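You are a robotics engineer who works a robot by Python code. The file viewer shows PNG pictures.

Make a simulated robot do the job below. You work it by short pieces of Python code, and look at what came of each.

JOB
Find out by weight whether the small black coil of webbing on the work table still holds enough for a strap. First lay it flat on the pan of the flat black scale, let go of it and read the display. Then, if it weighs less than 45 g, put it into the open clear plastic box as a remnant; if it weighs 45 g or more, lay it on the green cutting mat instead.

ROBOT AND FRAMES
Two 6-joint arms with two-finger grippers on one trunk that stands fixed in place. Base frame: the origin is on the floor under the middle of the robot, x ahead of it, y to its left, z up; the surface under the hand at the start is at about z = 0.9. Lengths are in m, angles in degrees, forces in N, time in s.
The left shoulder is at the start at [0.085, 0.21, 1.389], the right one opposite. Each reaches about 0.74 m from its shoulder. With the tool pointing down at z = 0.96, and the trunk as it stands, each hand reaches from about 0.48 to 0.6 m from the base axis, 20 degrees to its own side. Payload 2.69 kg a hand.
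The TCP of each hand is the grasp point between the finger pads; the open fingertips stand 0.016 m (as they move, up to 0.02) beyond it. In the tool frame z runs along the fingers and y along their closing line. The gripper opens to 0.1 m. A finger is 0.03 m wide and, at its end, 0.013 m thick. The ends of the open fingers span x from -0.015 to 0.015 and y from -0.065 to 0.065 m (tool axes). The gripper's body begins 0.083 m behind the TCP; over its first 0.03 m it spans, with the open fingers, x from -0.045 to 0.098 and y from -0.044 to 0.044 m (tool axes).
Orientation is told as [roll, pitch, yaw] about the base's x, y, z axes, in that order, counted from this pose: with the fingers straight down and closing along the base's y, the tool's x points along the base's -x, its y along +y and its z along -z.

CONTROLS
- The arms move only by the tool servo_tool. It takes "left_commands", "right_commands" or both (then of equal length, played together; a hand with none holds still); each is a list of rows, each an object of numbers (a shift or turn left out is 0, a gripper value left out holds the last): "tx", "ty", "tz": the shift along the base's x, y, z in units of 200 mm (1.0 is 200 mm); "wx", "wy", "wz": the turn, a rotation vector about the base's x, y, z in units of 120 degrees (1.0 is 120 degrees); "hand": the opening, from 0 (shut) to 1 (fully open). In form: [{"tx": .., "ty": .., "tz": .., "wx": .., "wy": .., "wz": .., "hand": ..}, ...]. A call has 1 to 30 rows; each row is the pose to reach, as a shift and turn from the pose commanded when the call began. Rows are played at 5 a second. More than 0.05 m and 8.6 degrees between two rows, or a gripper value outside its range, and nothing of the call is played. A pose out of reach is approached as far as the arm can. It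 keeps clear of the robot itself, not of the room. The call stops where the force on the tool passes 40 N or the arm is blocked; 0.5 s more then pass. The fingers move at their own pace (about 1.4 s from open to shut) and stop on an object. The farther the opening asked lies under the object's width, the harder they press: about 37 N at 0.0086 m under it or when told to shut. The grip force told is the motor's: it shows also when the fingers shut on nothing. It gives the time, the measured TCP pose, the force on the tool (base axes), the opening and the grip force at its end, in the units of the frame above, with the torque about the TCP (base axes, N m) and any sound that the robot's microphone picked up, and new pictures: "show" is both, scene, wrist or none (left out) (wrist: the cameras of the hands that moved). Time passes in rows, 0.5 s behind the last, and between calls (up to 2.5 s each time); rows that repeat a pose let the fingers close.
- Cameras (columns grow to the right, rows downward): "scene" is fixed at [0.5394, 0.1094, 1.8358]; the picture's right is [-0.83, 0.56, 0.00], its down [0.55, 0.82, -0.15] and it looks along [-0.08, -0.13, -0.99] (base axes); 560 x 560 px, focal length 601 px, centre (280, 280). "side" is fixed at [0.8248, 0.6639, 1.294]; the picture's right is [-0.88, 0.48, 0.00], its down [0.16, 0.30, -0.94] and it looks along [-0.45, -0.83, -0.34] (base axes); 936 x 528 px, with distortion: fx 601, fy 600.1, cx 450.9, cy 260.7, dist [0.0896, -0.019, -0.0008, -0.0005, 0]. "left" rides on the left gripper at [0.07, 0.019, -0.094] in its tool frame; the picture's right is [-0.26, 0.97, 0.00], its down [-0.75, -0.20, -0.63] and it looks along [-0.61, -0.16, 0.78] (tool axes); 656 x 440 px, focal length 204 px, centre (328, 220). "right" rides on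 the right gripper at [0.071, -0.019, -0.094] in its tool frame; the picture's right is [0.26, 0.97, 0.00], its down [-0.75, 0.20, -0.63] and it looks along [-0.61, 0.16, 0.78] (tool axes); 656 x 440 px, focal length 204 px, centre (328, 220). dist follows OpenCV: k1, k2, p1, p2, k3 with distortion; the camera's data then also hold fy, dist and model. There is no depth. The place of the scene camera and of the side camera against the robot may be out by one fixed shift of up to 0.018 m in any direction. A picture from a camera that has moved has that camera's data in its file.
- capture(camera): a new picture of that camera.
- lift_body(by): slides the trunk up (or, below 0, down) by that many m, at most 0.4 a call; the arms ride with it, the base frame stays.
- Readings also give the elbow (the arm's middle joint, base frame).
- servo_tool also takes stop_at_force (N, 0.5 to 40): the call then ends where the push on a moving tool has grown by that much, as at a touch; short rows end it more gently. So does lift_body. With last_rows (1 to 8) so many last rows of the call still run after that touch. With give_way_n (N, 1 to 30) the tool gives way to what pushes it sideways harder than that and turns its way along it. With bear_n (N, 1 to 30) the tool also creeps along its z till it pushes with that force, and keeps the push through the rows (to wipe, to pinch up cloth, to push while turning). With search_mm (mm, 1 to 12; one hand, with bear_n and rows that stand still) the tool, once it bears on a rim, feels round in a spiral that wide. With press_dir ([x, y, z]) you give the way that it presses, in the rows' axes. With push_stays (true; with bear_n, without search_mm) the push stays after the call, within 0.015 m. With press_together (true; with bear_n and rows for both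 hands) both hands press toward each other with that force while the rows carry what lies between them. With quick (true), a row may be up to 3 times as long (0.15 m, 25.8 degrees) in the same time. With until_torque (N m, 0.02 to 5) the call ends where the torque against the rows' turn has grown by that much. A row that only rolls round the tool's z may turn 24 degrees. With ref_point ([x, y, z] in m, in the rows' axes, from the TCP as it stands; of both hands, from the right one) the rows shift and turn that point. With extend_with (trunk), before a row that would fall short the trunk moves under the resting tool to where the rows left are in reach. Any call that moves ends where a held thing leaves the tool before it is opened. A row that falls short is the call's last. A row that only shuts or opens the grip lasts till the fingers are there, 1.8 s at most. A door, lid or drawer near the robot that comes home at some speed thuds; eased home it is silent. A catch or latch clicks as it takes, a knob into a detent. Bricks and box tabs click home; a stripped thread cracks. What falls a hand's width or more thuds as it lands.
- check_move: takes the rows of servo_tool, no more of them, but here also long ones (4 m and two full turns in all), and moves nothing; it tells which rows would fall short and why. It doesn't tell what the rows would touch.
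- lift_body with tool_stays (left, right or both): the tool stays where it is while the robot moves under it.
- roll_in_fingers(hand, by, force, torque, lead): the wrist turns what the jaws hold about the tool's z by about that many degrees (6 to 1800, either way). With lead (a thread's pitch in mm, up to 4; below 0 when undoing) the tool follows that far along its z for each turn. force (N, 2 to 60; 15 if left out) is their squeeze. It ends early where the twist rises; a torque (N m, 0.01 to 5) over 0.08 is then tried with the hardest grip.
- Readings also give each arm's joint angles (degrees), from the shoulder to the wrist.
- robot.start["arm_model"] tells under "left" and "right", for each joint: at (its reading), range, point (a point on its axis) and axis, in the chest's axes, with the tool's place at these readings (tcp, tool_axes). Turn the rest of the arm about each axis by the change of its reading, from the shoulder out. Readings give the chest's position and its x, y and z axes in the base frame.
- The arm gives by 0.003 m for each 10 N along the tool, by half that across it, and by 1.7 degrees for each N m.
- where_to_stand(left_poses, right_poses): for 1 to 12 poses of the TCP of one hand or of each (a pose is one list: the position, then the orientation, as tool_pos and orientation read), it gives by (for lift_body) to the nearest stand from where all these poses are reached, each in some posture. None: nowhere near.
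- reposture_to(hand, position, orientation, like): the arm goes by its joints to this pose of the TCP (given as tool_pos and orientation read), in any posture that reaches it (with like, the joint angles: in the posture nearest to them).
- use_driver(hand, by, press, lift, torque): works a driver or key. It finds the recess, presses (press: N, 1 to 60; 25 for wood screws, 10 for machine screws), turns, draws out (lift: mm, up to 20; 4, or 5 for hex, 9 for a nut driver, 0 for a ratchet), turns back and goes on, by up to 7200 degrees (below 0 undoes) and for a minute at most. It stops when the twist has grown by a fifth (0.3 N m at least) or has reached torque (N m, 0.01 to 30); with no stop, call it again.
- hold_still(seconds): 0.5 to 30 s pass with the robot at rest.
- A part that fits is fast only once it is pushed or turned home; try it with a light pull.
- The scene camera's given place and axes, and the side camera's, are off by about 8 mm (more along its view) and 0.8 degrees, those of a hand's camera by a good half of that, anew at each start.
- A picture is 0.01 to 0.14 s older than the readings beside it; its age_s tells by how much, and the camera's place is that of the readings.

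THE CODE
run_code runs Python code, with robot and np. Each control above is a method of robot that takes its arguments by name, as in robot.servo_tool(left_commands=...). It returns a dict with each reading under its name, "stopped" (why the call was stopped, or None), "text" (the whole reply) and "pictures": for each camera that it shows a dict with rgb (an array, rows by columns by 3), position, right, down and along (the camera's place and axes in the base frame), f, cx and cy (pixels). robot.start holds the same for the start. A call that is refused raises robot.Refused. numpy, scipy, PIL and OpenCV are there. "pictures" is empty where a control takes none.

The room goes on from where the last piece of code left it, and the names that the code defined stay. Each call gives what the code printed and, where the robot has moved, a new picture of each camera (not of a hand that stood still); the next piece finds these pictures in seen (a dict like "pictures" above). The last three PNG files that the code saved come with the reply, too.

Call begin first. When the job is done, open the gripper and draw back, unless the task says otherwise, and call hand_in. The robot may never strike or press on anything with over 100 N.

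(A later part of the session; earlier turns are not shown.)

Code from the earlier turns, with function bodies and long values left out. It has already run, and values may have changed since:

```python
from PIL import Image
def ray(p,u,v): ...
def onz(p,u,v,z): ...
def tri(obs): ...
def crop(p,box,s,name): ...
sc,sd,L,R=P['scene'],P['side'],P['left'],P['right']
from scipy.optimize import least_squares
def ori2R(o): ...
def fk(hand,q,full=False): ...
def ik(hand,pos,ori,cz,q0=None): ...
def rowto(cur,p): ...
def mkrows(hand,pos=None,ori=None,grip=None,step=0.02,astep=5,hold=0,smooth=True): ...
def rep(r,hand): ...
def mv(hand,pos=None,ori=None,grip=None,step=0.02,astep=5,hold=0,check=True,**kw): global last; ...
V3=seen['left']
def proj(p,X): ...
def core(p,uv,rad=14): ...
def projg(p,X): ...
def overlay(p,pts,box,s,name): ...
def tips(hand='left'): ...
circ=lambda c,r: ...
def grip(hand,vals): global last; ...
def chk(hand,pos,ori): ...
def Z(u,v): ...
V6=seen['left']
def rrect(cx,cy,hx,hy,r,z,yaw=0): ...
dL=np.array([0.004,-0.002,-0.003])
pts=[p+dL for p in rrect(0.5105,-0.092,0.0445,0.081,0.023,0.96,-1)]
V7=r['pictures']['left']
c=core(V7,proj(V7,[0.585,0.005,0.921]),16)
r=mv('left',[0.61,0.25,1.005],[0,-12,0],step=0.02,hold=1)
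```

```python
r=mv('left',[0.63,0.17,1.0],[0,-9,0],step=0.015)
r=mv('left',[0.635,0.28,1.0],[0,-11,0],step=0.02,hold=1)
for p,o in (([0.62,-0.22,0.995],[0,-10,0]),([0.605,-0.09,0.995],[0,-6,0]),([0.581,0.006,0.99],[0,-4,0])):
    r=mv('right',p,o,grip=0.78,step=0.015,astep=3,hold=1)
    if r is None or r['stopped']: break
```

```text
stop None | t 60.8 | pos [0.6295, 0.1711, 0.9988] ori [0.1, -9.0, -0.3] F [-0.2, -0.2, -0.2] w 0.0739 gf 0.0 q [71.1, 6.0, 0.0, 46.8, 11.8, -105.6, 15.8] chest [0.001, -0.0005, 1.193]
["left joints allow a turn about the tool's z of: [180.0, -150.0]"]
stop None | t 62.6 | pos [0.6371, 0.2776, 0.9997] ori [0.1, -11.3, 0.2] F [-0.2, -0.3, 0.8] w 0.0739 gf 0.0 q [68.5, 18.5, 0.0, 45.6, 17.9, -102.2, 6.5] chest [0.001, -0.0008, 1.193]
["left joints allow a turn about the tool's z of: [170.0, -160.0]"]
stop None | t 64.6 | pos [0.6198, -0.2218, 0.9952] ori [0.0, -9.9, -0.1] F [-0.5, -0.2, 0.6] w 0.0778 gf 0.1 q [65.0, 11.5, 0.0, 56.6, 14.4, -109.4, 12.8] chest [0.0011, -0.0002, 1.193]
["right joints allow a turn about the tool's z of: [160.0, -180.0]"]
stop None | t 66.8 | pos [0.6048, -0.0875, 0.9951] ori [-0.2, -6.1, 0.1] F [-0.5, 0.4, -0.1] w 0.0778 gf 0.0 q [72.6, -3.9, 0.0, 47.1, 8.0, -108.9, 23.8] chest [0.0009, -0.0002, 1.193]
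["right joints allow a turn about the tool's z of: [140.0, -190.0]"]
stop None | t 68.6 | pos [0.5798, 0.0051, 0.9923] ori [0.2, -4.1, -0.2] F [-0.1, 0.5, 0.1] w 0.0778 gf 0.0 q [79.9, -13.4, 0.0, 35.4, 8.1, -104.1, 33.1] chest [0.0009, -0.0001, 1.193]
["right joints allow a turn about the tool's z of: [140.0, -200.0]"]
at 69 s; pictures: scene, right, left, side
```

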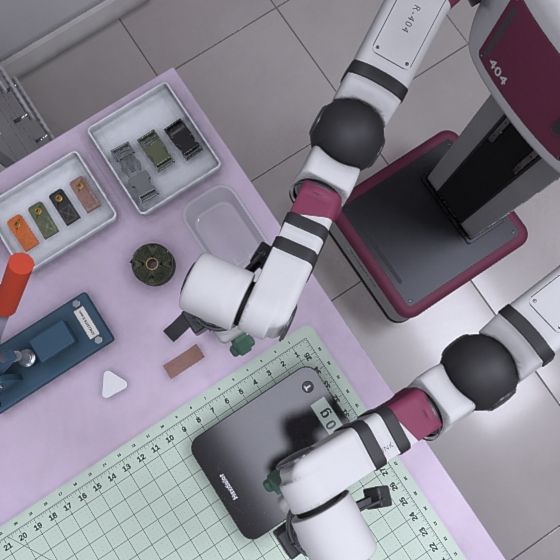

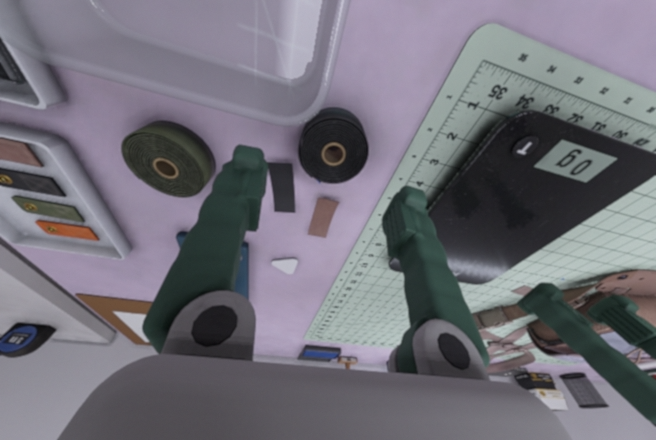

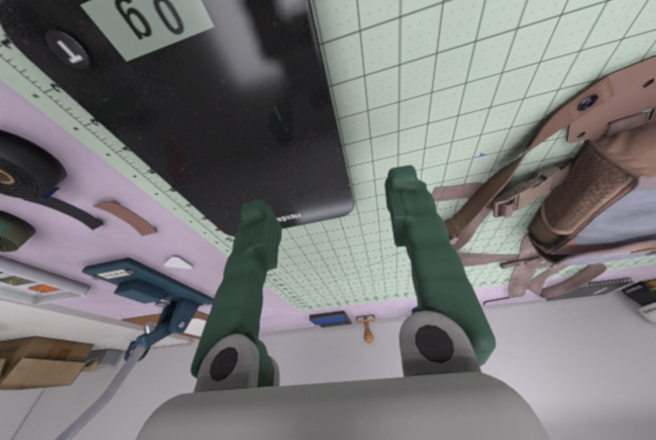

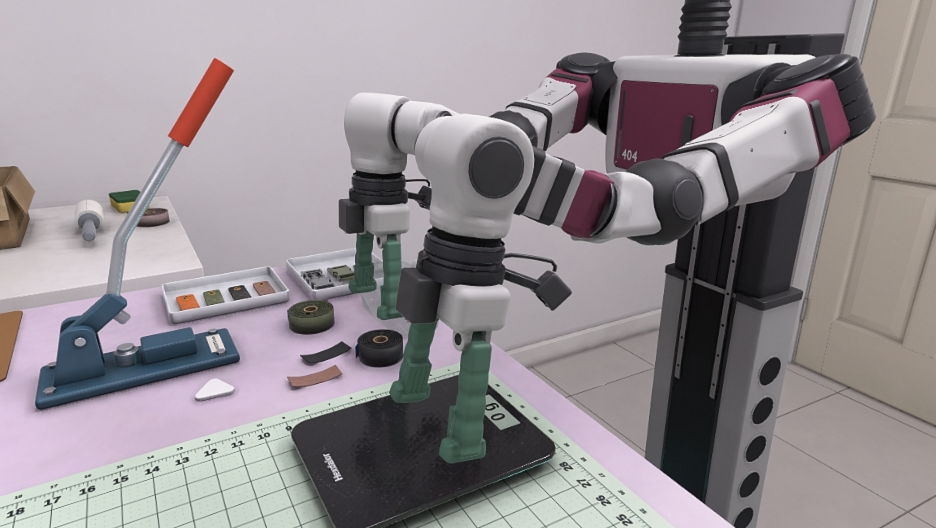

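```python
VR1=seen['right']
c=core(VR1,(333,153),16);print(c,onz(VR1,*c,0.925))
r=mv('right',[0.5815,0.007,0.96],[0,-3.4,0],step=0.006,hold=1,stop_at_force=3)
if r and not r['stopped']:
    r=mv('right',[0.5815,0.007,0.923],[0,-3.4,0],step=0.005,hold=2,stop_at_force=3)
p=robot.capture(camera='side')['pictures']['side']
crop(p,(320,280,460,390),7,'b.png')
```

```text
(333.21654510498047, 153.64224815368652) [0.5728 0.0072 0.925 ]
stop None | t 70.5 | pos [0.5825, 0.0055, 0.9571] ori [0.1, -3.3, 0.0] F [0.6, 0.0, 0.1] w 0.0778 gf 0.1 q [81.8, -13.5, 0.0, 23.4, 9.1, -94.6, 32.2] chest [0.001, -0.0004, 1.193]
["right joints allow a turn about the tool's z of: [140.0, -200.0]"]
NOT MOVED right hand would fall short: row 6, 7, 8, 9 (row 6: the arm is stretched; short by 0.005 m and 0.0 degrees; the last pose is in reach with the trunk moved by -0.05 m; with extend_with the robot looks for a place from which the rows are in reach)
at 71 s; pictures: scene, right, side, b.png
```

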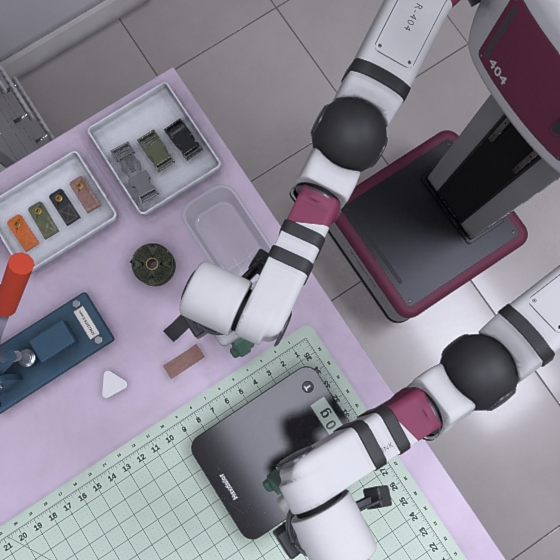

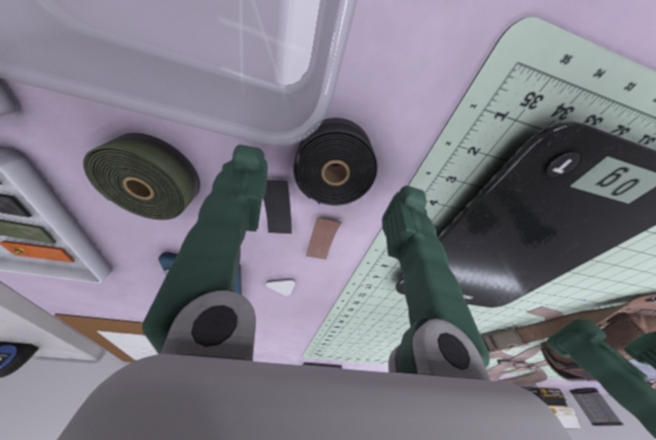

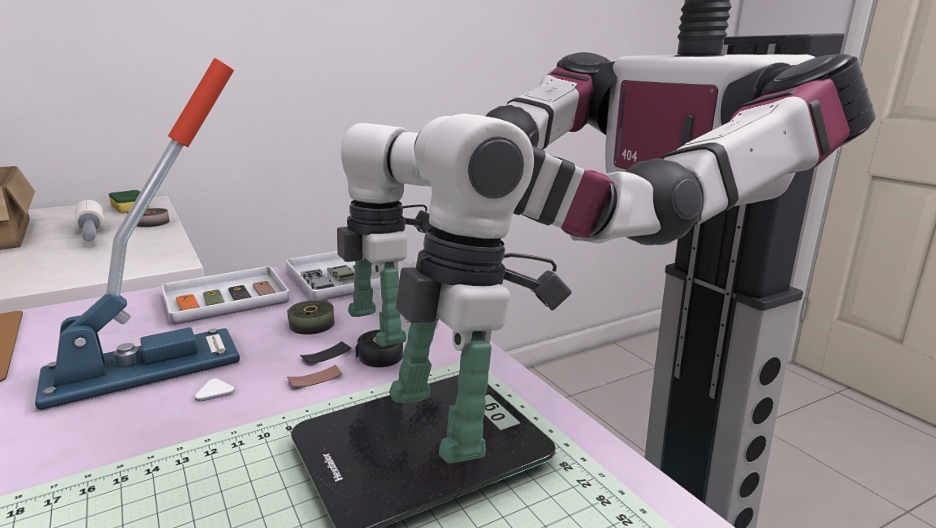

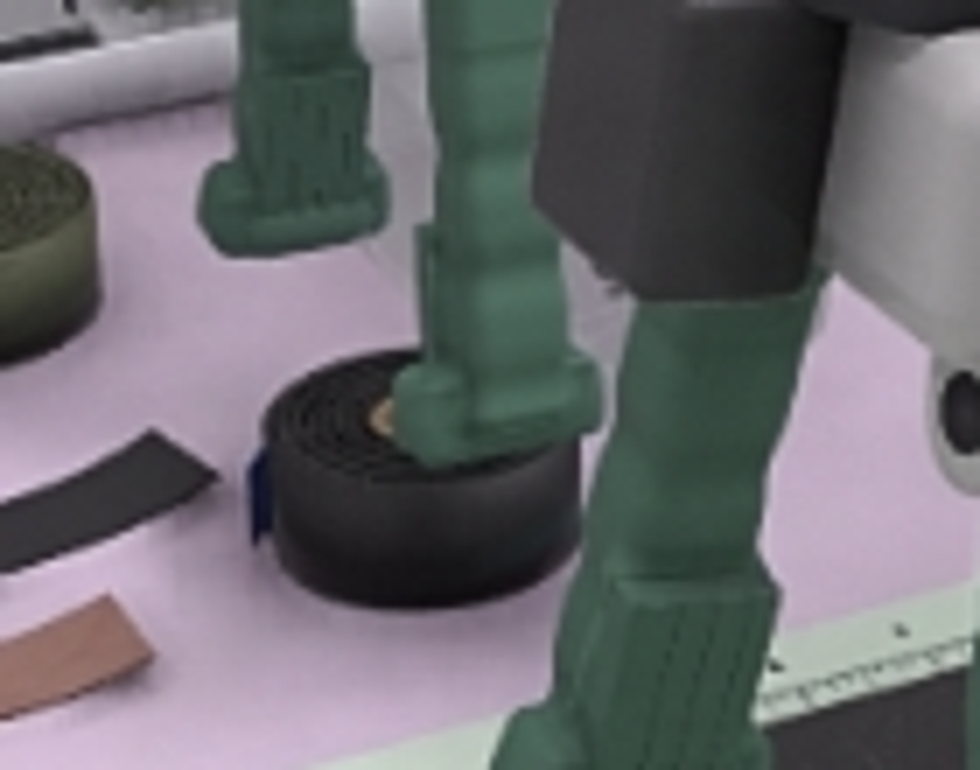

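```python
last=robot.lift_body(by=-0.03,tool_stays='both');rep(last,'left');rep(last,'right')
r=mv('right',[0.580,0.007,0.923],[0,-3.4,0],step=0.005,hold=2,stop_at_force=3)
p=robot.capture(camera='side')['pictures']['side']
crop(p,(320,280,460,390),7,'b.png')
```

```text
stop None | t 71.7 | pos [0.6372, 0.2778, 1.0] ori [0.2, -11.2, 0.4] F [-0.6, 0.5, 0.3] w 0.0739 gf 0.0 q [71.5, 19.5, 0.0, 45.7, 18.5, -105.3, 6.7] chest [-0.0005, 0.0001, 1.164]
stop None | t 71.7 | pos [0.5831, 0.0055, 0.9588] ori [0.1, -3.4, -0.1] F [0.9, -1.4, -1.2] w 0.0778 gf 0.1 q [83.3, -12.7, 0.0, 27.6, 10.2, -100.0, 32.7] chest [-0.0005, 0.0001, 1.164]
stop None | t 74.0 | pos [0.5785, 0.0061, 0.9218] ori [0.1, -3.4, -0.1] F [0.1, 0.0, 0.9] w 0.0778 gf 0.1 q [79.6, -14.2, 0.0, 26.1, 7.8, -95.4, 32.5] chest [-0.0003, 0.0001, 1.164]
["right joints allow a turn about the tool's z of: [140.0, -200.0]"]
at 74 s; pictures: scene, right, side, b.png
```

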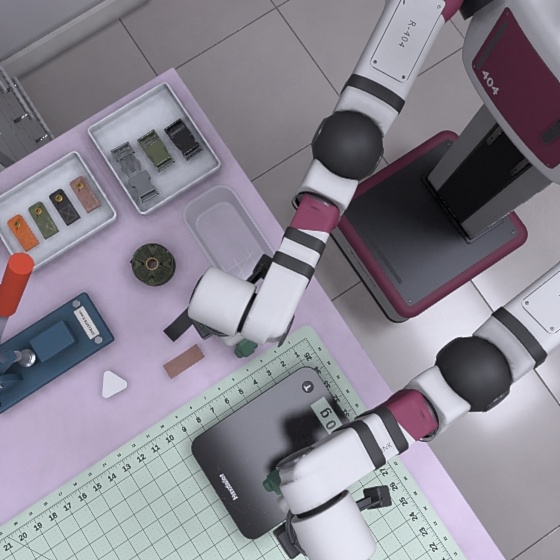

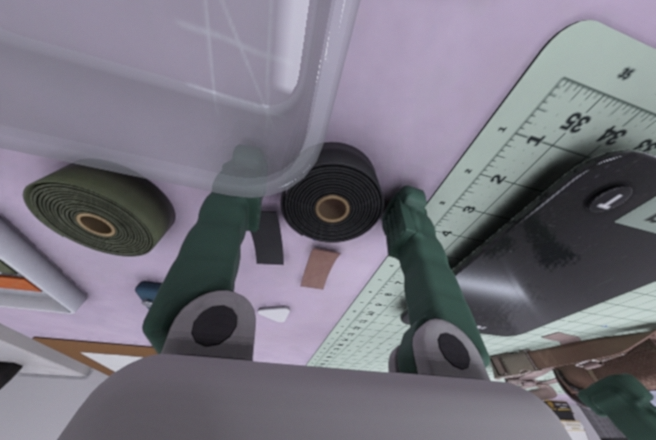

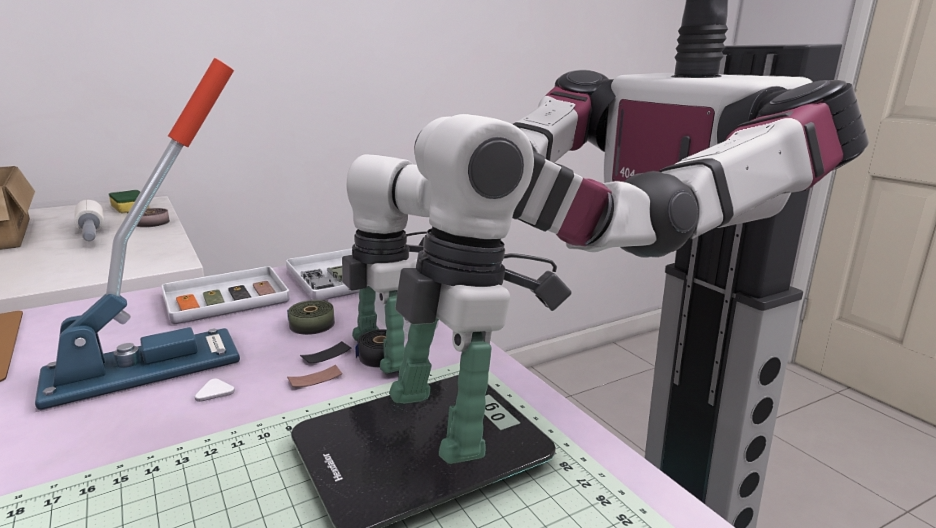

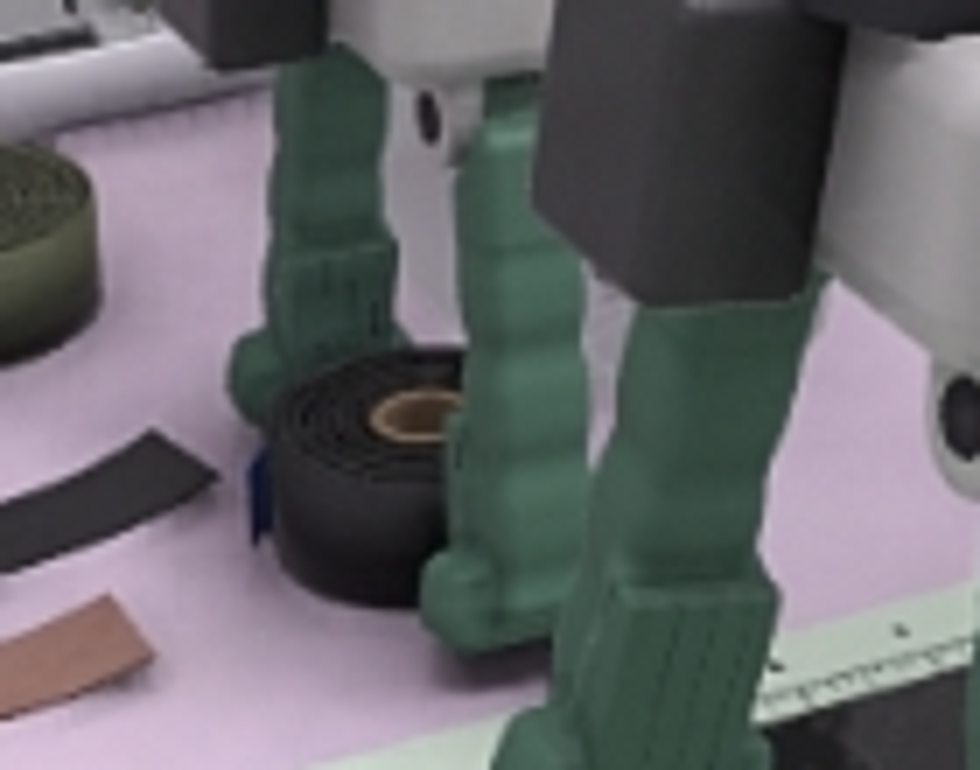

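```python
r=mv('right',[0.580,0.008,0.9225],[0,-3.4,0],hold=1)
r=grip('right',[0.7,0.62,0.57,0.52,0.52,0.52])
if 0.055<r['right_width']<0.061:
    r=mv('right',[0.581,0.008,0.975],[0,-3.4,0],step=0.007,hold=1)
```

```text
stop None | t 74.6 | pos [0.5808, 0.0082, 0.9224] ori [-0.3, -3.0, 0.5] F [0.1, 0.5, 0.6] w 0.0778 gf 0.0 q [82.8, -14.0, 0.0, 20.1, 9.2, -92.5, 31.9] chest [-0.0004, 0.0004, 1.164]
["right joints allow a turn about the tool's z of: [140.0, -200.0]"]
stop None | t 76.9 | pos [0.581, 0.008, 0.921] ori [0.1, -3.1, 0.5] F [-0.2, -0.2, 0.3] w 0.0577 gf 18.4 q [81.1, -14.0, 0.0, 23.2, 8.6, -93.8, 31.9] chest [-0.0004, 0.0, 1.164]
stop None | t 78.9 | pos [0.5816, 0.0098, 0.9775] ori [-0.2, -3.7, 0.0] F [0.0, 0.3, 0.3] w 0.0577 gf 19.1 q [84.4, -12.8, 0.0, 29.6, 10.3, -102.9, 33.5] chest [-0.0004, 0.0001, 1.164]
["right joints allow a turn about the tool's z of: [130.0, -200.0]"]
at 79 s; pictures: scene, right, side
```

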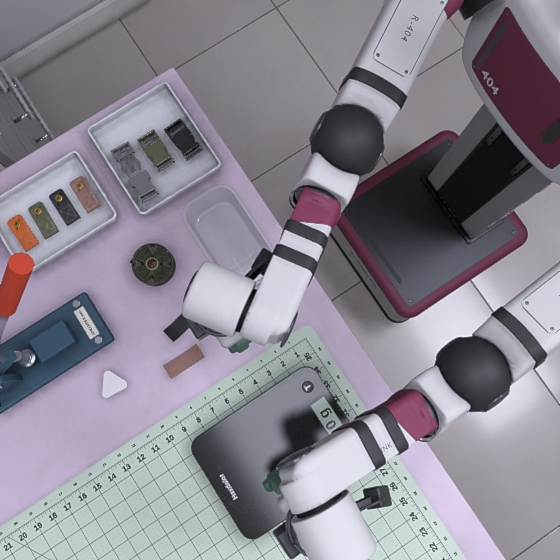

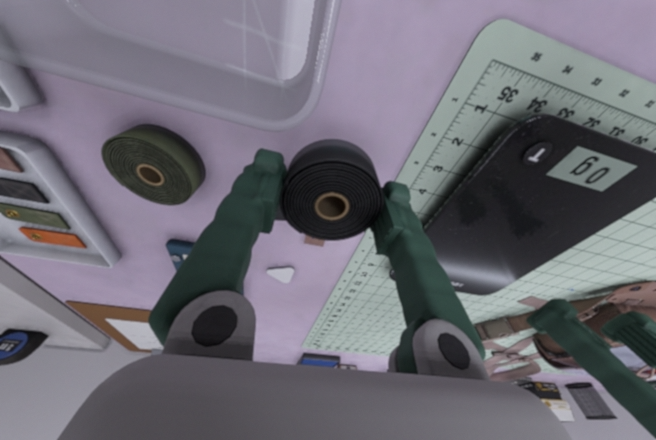

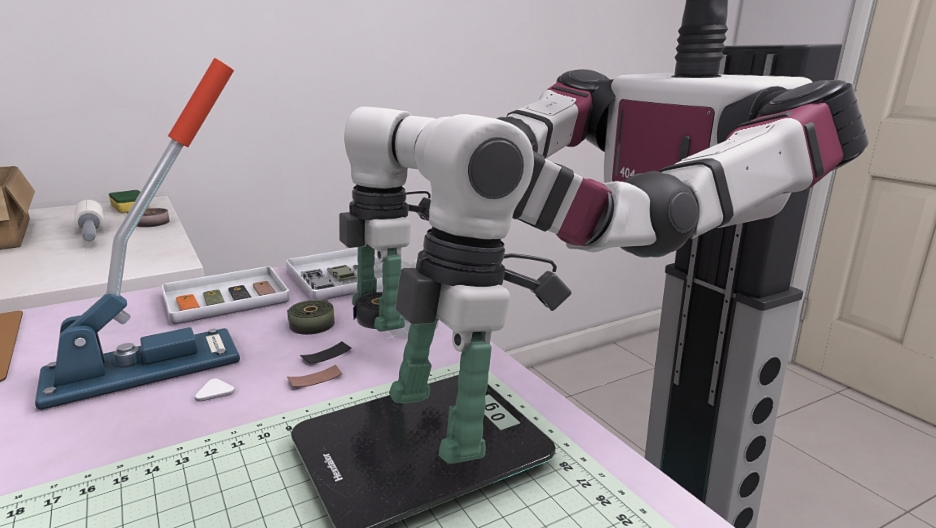

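```python
last=robot.lift_body(by=0.215);rep(last,'left');rep(last,'right')
for p,o in (([0.573,-0.025,1.11],[0,-3,0]),([0.545,-0.088,1.02],[0,-1,0]),([0.512,-0.094,0.995],[0,0,0])):
    print(ik('right',p,o,last['chest position'][2]))
    r=mv('right',p,o,step=0.012,astep=3,hold=1)
    if r is None or r['stopped']: break
```

```text
stop None | t 81.9 | pos [0.6382, 0.2786, 1.2131] ori [0.2, -11.1, 0.4] F [0.8, 0.4, 0.2] w 0.0739 gf 0.2 q [71.5, 19.4, 0.0, 45.4, 18.5, -105.1, 6.7] chest [0.0011, -0.0001, 1.3796]
stop None | t 81.9 | pos [0.5824, 0.0083, 1.1912] ori [-0.1, -3.6, 0.0] F [-0.1, 1.2, 0.4] w 0.0577 gf 18.5 q [84.5, -12.8, 0.0, 29.3, 10.4, -102.6, 33.4] chest [0.0011, -0.0001, 1.3796]
(array([  68.6,  -13.3,    0. ,   40.1,    3.1, -100.6,   29. ]), np.float64(0.0))
stop None | t 83.9 | pos [0.5707, -0.0239, 1.1092] ori [-0.4, -2.9, -0.1] F [-0.2, -0.6, -0.8] w 0.0577 gf 19.1 q [68.1, -13.6, 0.0, 41.3, 2.5, -101.5, 29.1] chest [0.0006, -0.0003, 1.3796]
["right joints allow a turn about the tool's z of: [140.0, -200.0]"]
(array([ 51.4, -10.8,   0. ,  50.4,  -1.4, -97.8,  21.3]), np.float64(0.0))
stop None | t 86.3 | pos [0.5474, -0.0889, 1.0208] ori [0.0, -1.1, 0.1] F [-0.1, 0.1, 0.0] w 0.0577 gf 19.0 q [51.7, -10.7, 0.0, 50.5, -1.4, -98.1, 21.2] chest [-0.0001, -0.0002, 1.3797]
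["right joints allow a turn about the tool's z of: [150.0, -190.0]"]
(array([  42.6,  -13.2,    0. ,   59.8,   -5.9, -100.3,   19.1]), np.float64(0.0))
stop None | t 87.5 | pos [0.5114, -0.0942, 0.9959] ori [0.0, 0.0, 0.1] F [0.7, 1.0, 0.1] w 0.0577 gf 18.5 q [42.3, -13.3, 0.0, 60.7, -5.9, -100.9, 18.9] chest [-0.0002, -0.0004, 1.3797]
["right joints allow a turn about the tool's z of: [150.0, -190.0]"]
at 88 s; pictures: scene, right, left, side
```

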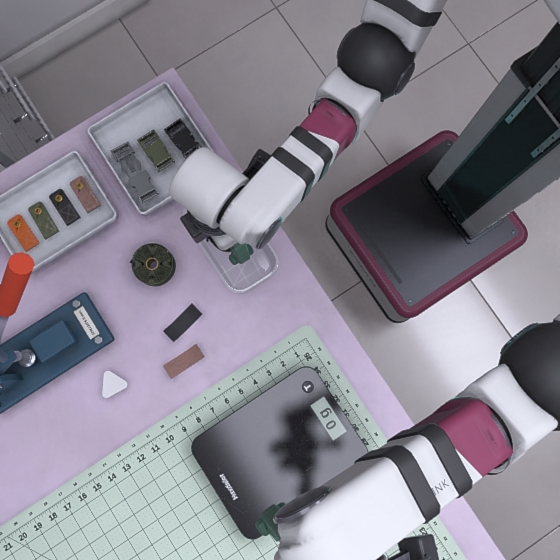

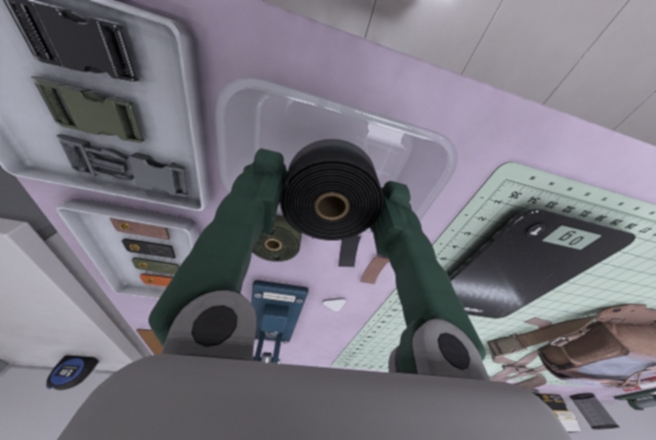

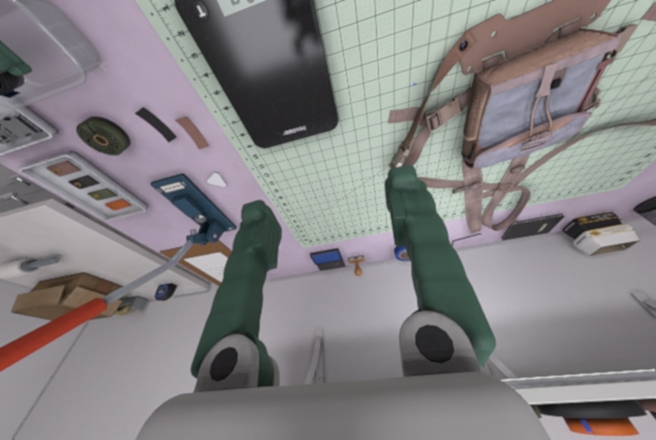

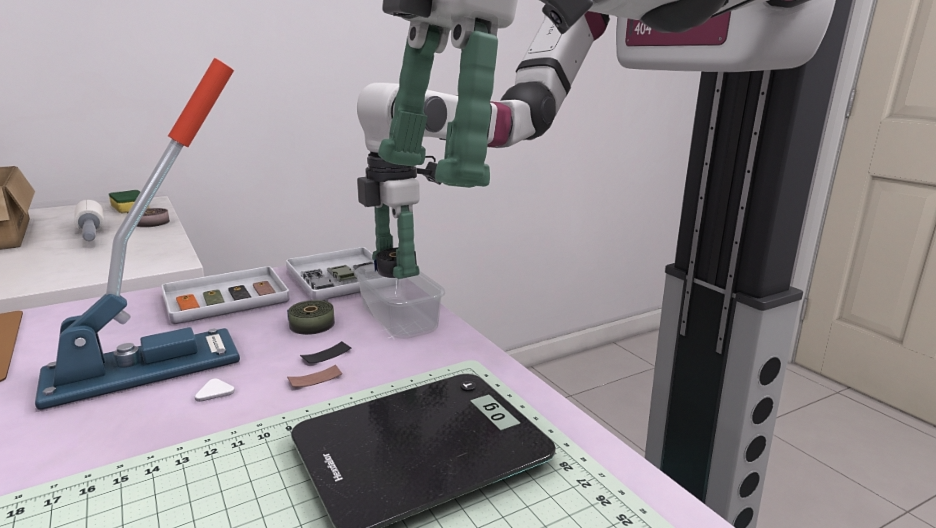

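```python
VR=seen['right']
c=core(VR,(332,205),22);cc=onz(VR,*c,last['right_tool_pos'][2]+0.003);print('held core in right-cam terms',cc)
dR=np.array([-0.0072,0,0.0])
pts=[p+dR for p in rrect(0.5105,-0.092,0.0445,0.081,0.023,0.96,-1)]
overlay(VR,pts,(190,50,490,270),4,'a.png')
overlay(VR1,pts,(0,0,400,200),3,'b.png')
crop(seen['side'],(340,220,460,345),7,'c.png')
```

```text
held core in right-cam terms [ 0.5022 -0.0945  0.9989]
at 88 s; pictures: a.png, b.png, c.png
```

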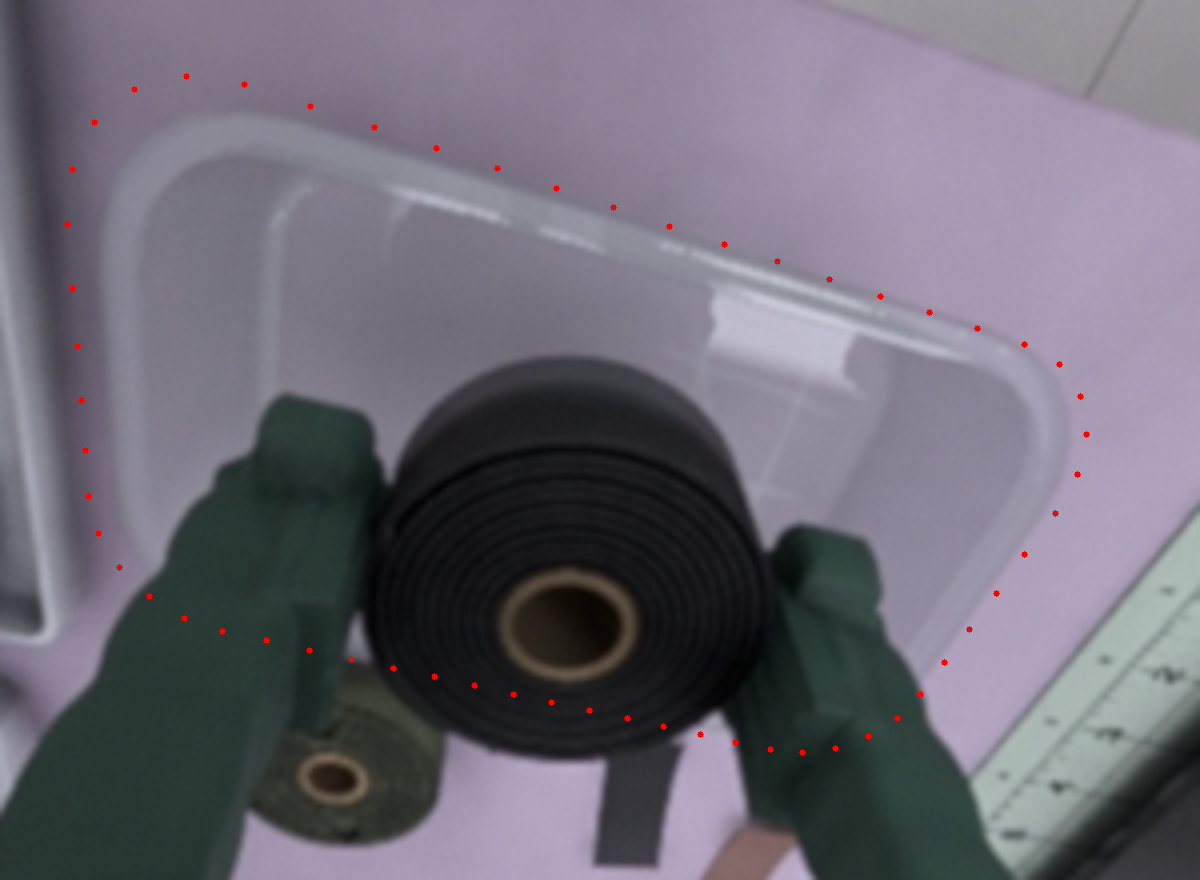

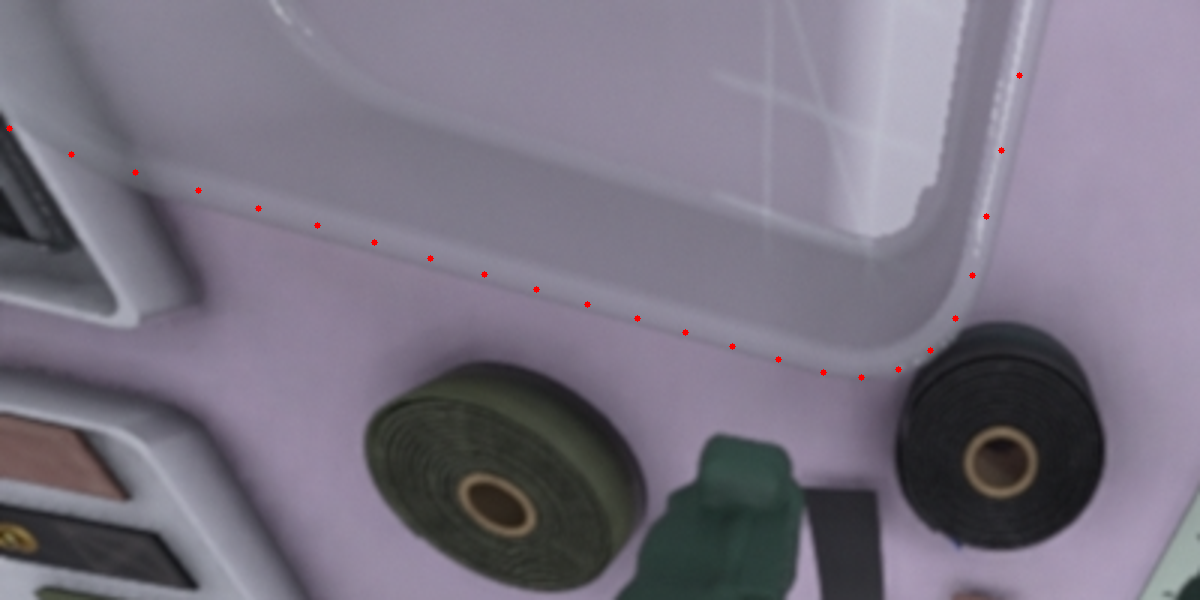

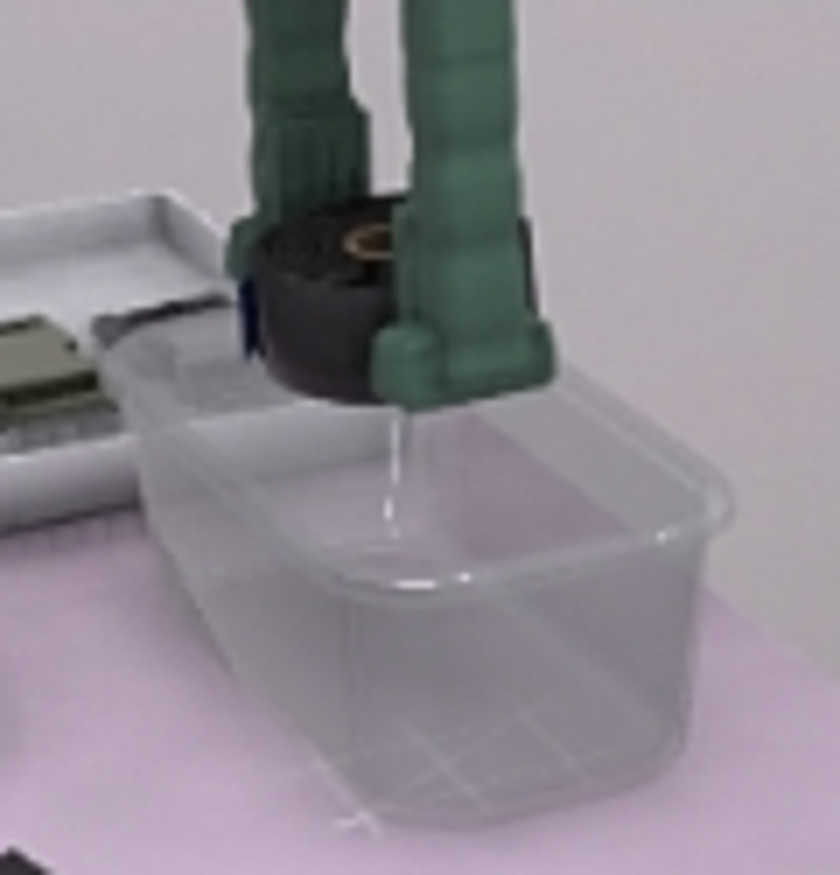

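```python
def un(pts,box,s): return [(box[0]+(u+.5)/s-.5,box[1]+(v+.5)/s-.5) for u,v in pts]
E=[(VR,un([(240,113),(160,132),(112,190),(102,270),(108,400),(118,510),(400,150),(600,215),(800,277),(980,333),(1045,370),(1070,435),(1055,505),(990,590),(930,675)],(190,50),4)),
   (VR1,un([(200,200),(400,255),(600,310),(800,368),(870,379),(935,358),(980,300),(1010,170),(1045,30)],(0,0),3)),
   (R,un([(330,78),(500,130),(700,205),(870,275),(915,345),(880,460),(760,610),(600,720),(400,678),(200,618),(72,500),(110,350),(165,215),(235,112)],(360,25),5))]
def sd_rr(X,cx,cy,hx,hy,r,yaw):
    c,s=np.cos(np.radians(yaw)),np.sin(np.radians(yaw));d=X[:2]-[cx,cy];q=np.abs([c*d[0]+s*d[1],-s*d[0]+c*d[1]])-[hx-r,hy-r]
    return np.linalg.norm(np.maximum(q,0))+min(max(q),0)-r
def f(x): return [sd_rr(onz(p,u,v,x[6]),*x[:6]) for p,pp in E for u,v in pp]
res=least_squares(f,[0.505,-0.092,0.0445,0.081,0.023,-1,0.955]);print(res.x,np.std(res.fun))
top=un([(570,445),(450,478),(375,560),(368,620),(410,705),(490,748),(580,760),(680,738),(750,680),(772,600),(745,525),(670,465)],(190,50),4)
g=lambda x:[np.linalg.norm(onz(VR,u,v,x[2])[:2]-x[:2])-0.0285 for u,v in top]
r2=least_squares(g,[0.505,-0.094,1.0]);print(r2.x,np.std(r2.fun))
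print(robot.check_move(right_commands=mkrows('right',[0.511,-0.094,0.92],[0,0,0],step=0.005))['text'])
```

```text
[ 0.5051 -0.0895  0.0452  0.0809  0.0272 -0.4027  0.9566] 0.0006582141483624306
[ 0.5072 -0.0926  0.9916] 0.0007530748294122046
every row is in reach
at 88 s; pictures: scene, side
```

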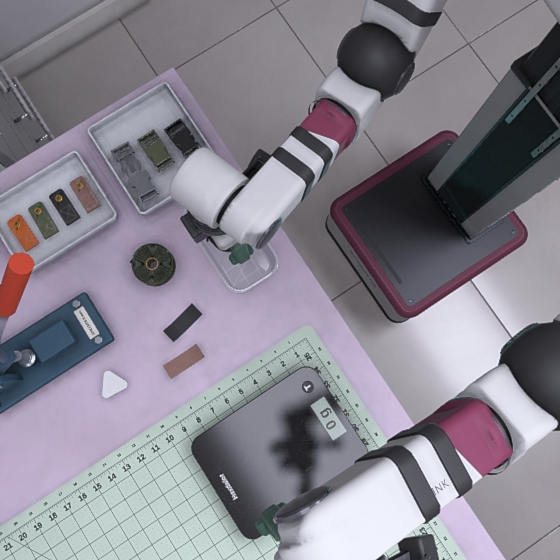

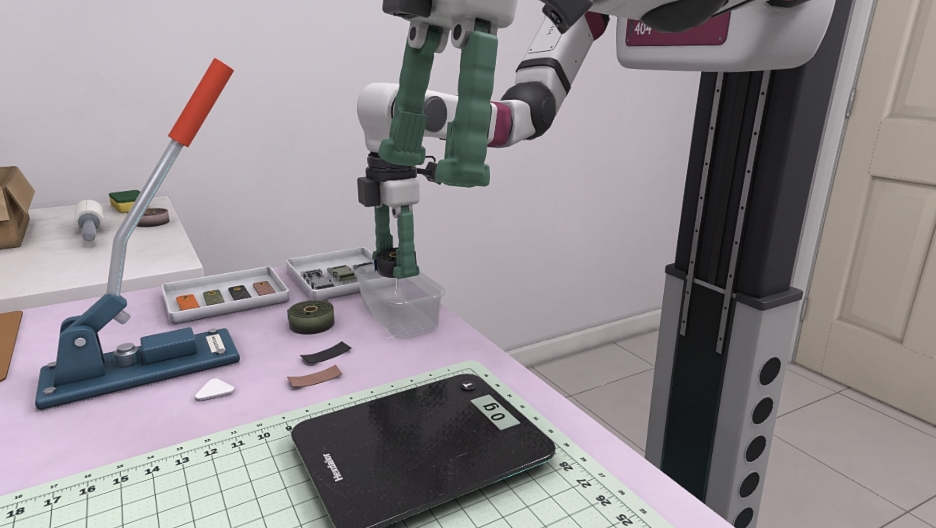

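```python
r=mv('right',[0.511,-0.093,0.96],[0,0,0],step=0.005,hold=1,stop_at_force=3)
if r and not r['stopped']:
    r=mv('right',[0.511,-0.093,0.934],[0,0,0],step=0.004,hold=1,stop_at_force=2.5)
if r and not r['stopped']:
    rows=[{'tz':-0.001*i/0.2} for i in range(1,16)]
    r=robot.servo_tool(right_commands=rows,stop_at_force=2.5);last=r;rep(r,'right')
crop(robot.capture(camera='side')['pictures']['side'],(340,220,460,345),7,'c.png')
```

```text
stop None | t 89.5 | pos [0.5102, -0.0916, 0.9595] ori [0.0, 0.0, 0.0] F [0.1, 0.3, 0.4] w 0.0577 gf 18.8 q [42.0, -13.2, 0.0, 52.5, -5.9, -92.5, 19.6] chest [0.0, -0.0003, 1.3797]
["right joints allow a turn about the tool's z of: [150.0, -190.0]"]
stop None | t 91.3 | pos [0.5105, -0.0948, 0.9332] ori [0.0, 0.0, 0.1] F [0.2, -0.2, -0.1] w 0.0577 gf 18.8 q [43.0, -12.3, 0.0, 44.5, -4.9, -85.3, 20.0] chest [0.0001, -0.0003, 1.3797]
["right joints allow a turn about the tool's z of: [150.0, -190.0]"]
stop stopped in row 7 (right hand): the force on the tool changed by as much as was asked; the commanded pose now lies on the row's line, as far along as the tool got | t 93.3 | pos [0.5126, -0.0946, 0.9272] ori [0.0, 0.0, 0.0] F [0.0, 0.5, 0.2] w 0.0577 gf 18.2 q [43.7, -12.2, 0.0, 41.8, -4.6, -83.2, 20.4] chest [-0.0002, -0.0004, 1.3797]
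at 93 s; pictures: scene, right, side, c.png
```

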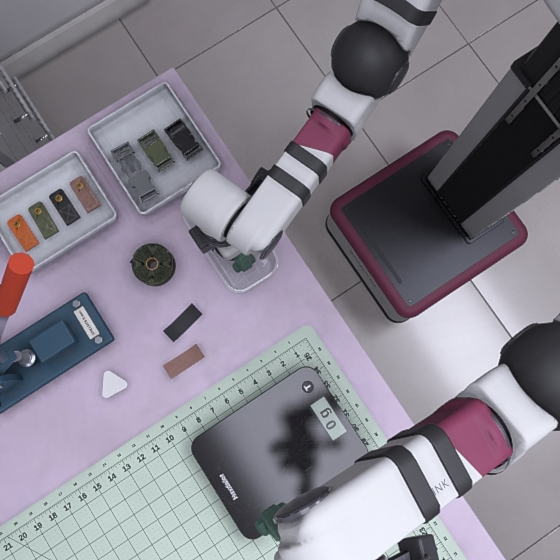

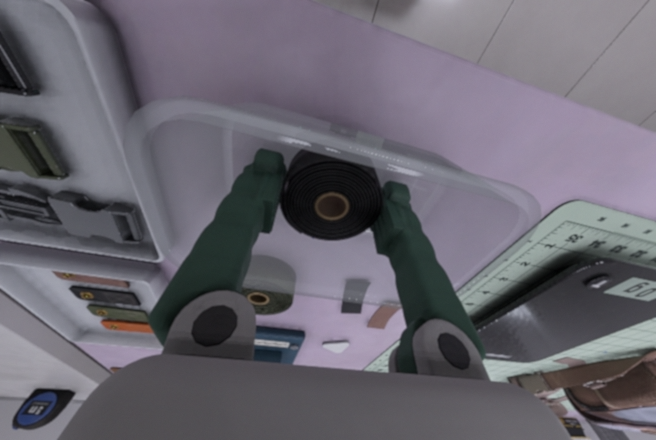

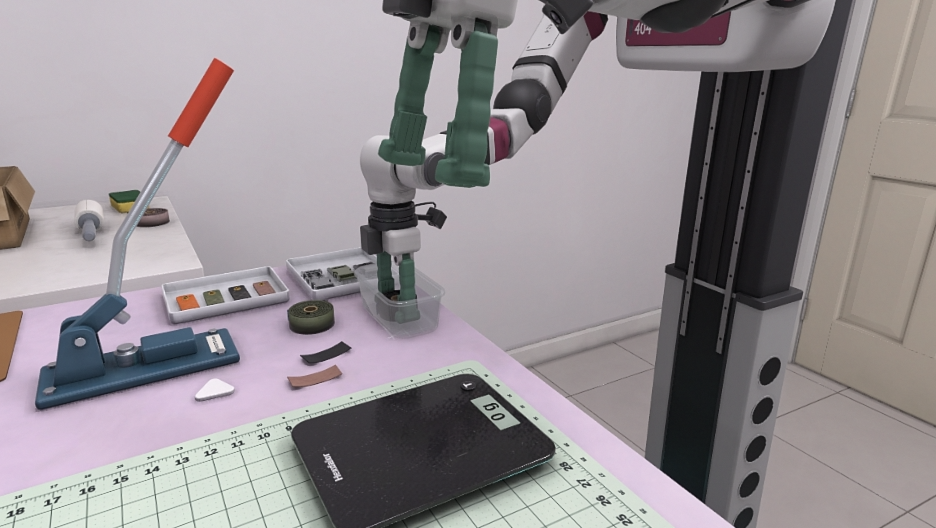

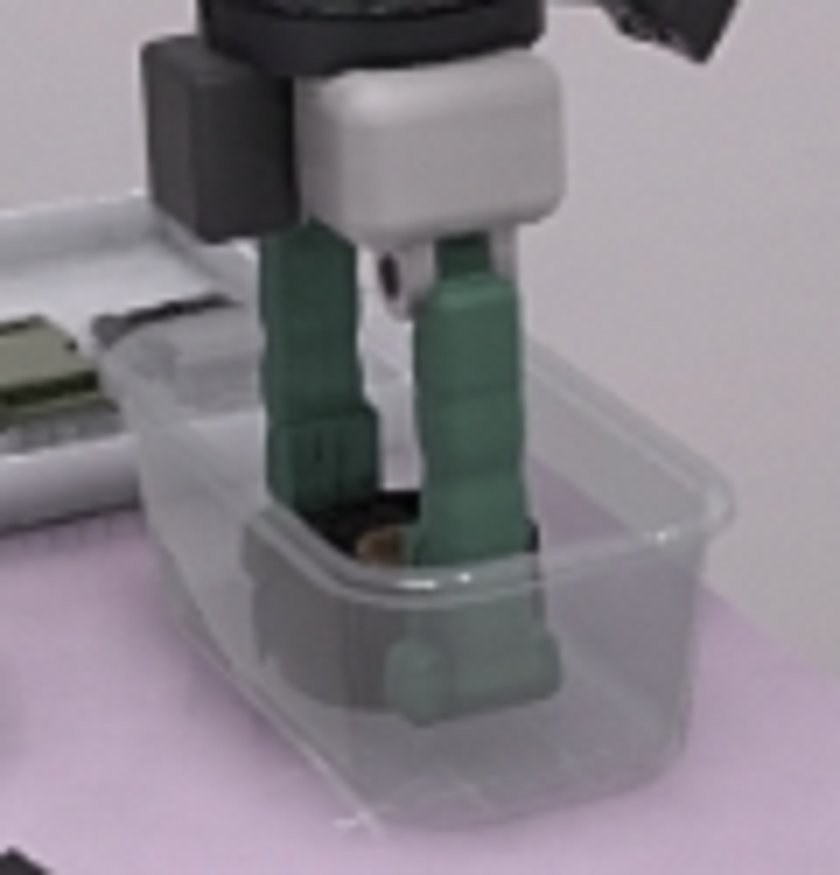

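```python
r=grip('right',[0.58,0.63,0.72,0.72,0.72])
r=mv('right',[0.512,-0.095,1.0],[0,0,0],step=0.006,hold=1,stop_at_force=4,show='wrist')
Image.fromarray(r['pictures']['right']['rgb']).crop((170,20,510,280)).resize((1020,780),Image.BICUBIC).save('a.png')
if r and not r['stopped']:
    r=mv('right',[0.565,-0.25,1.09],[0,-4,0],grip=None,step=0.02,hold=1)
    r=grip('right',[1,1]);r=grip('left',[1,1])
last=robot.hold_still(seconds=2)
fs=robot.capture(camera='scene')['pictures']['scene'];fd=robot.capture(camera='side')['pictures']['side']
Image.fromarray(np.hstack([np.array(Image.fromarray(x['rgb']).crop((110,150,330,400)).resize((660,750),Image.BICUBIC)) for x in (sc,fs)])).save('b.png')
crop(fd,(340,240,460,350),7,'c.png')
```

```text
stop None | t 94.7 | pos [0.513, -0.0943, 0.9276] ori [0.1, 0.0, -0.3] F [0.1, 0.2, 0.5] w 0.0723 gf 0.2 q [43.9, -12.2, 0.0, 41.6, -4.6, -83.2, 20.8] chest [0.0, -0.0003, 1.3797]
stop None | t 98.1 | pos [0.5117, -0.0954, 1.0007] ori [0.1, 0.0, 0.2] F [0.4, 0.9, 0.7] w 0.0723 gf 0.0 q [42.4, -13.2, 0.0, 61.9, -5.9, -102.1, 18.6] chest [-0.0001, -0.0004, 1.3797]
["right joints allow a turn about the tool's z of: [150.0, -190.0]"]
stop None | t 100.5 | pos [0.5662, -0.2494, 1.0888] ori [0.1, -3.8, -0.2] F [0.3, 0.3, 0.5] w 0.0723 gf 0.0 q [49.4, 11.0, 0.0, 67.7, 13.8, -111.3, 10.9] chest [0.001, -0.0015, 1.3791]
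["right joints allow a turn about the tool's z of: [160.0, -180.0]"]
stop None | t 101.7 | pos [0.565, -0.2496, 1.0905] ori [0.0, -3.8, -0.2] F [0.4, 0.3, -0.1] w 0.1002 gf 0.2 q [49.3, 10.9, 0.0, 67.9, 13.7, -111.4, 11.0] chest [0.0009, -0.0011, 1.3791]
stop None | t 102.9 | pos [0.638, 0.2778, 1.2125] ori [0.2, -11.1, 0.4] F [-0.3, 0.6, 0.0] w 0.1002 gf 0.1 q [71.5, 19.4, 0.0, 45.6, 18.5, -105.2, 6.8] chest [0.0009, -0.0011, 1.3791]
at 105 s; pictures: scene, right, left, side, a.png, b.png, c.png
```

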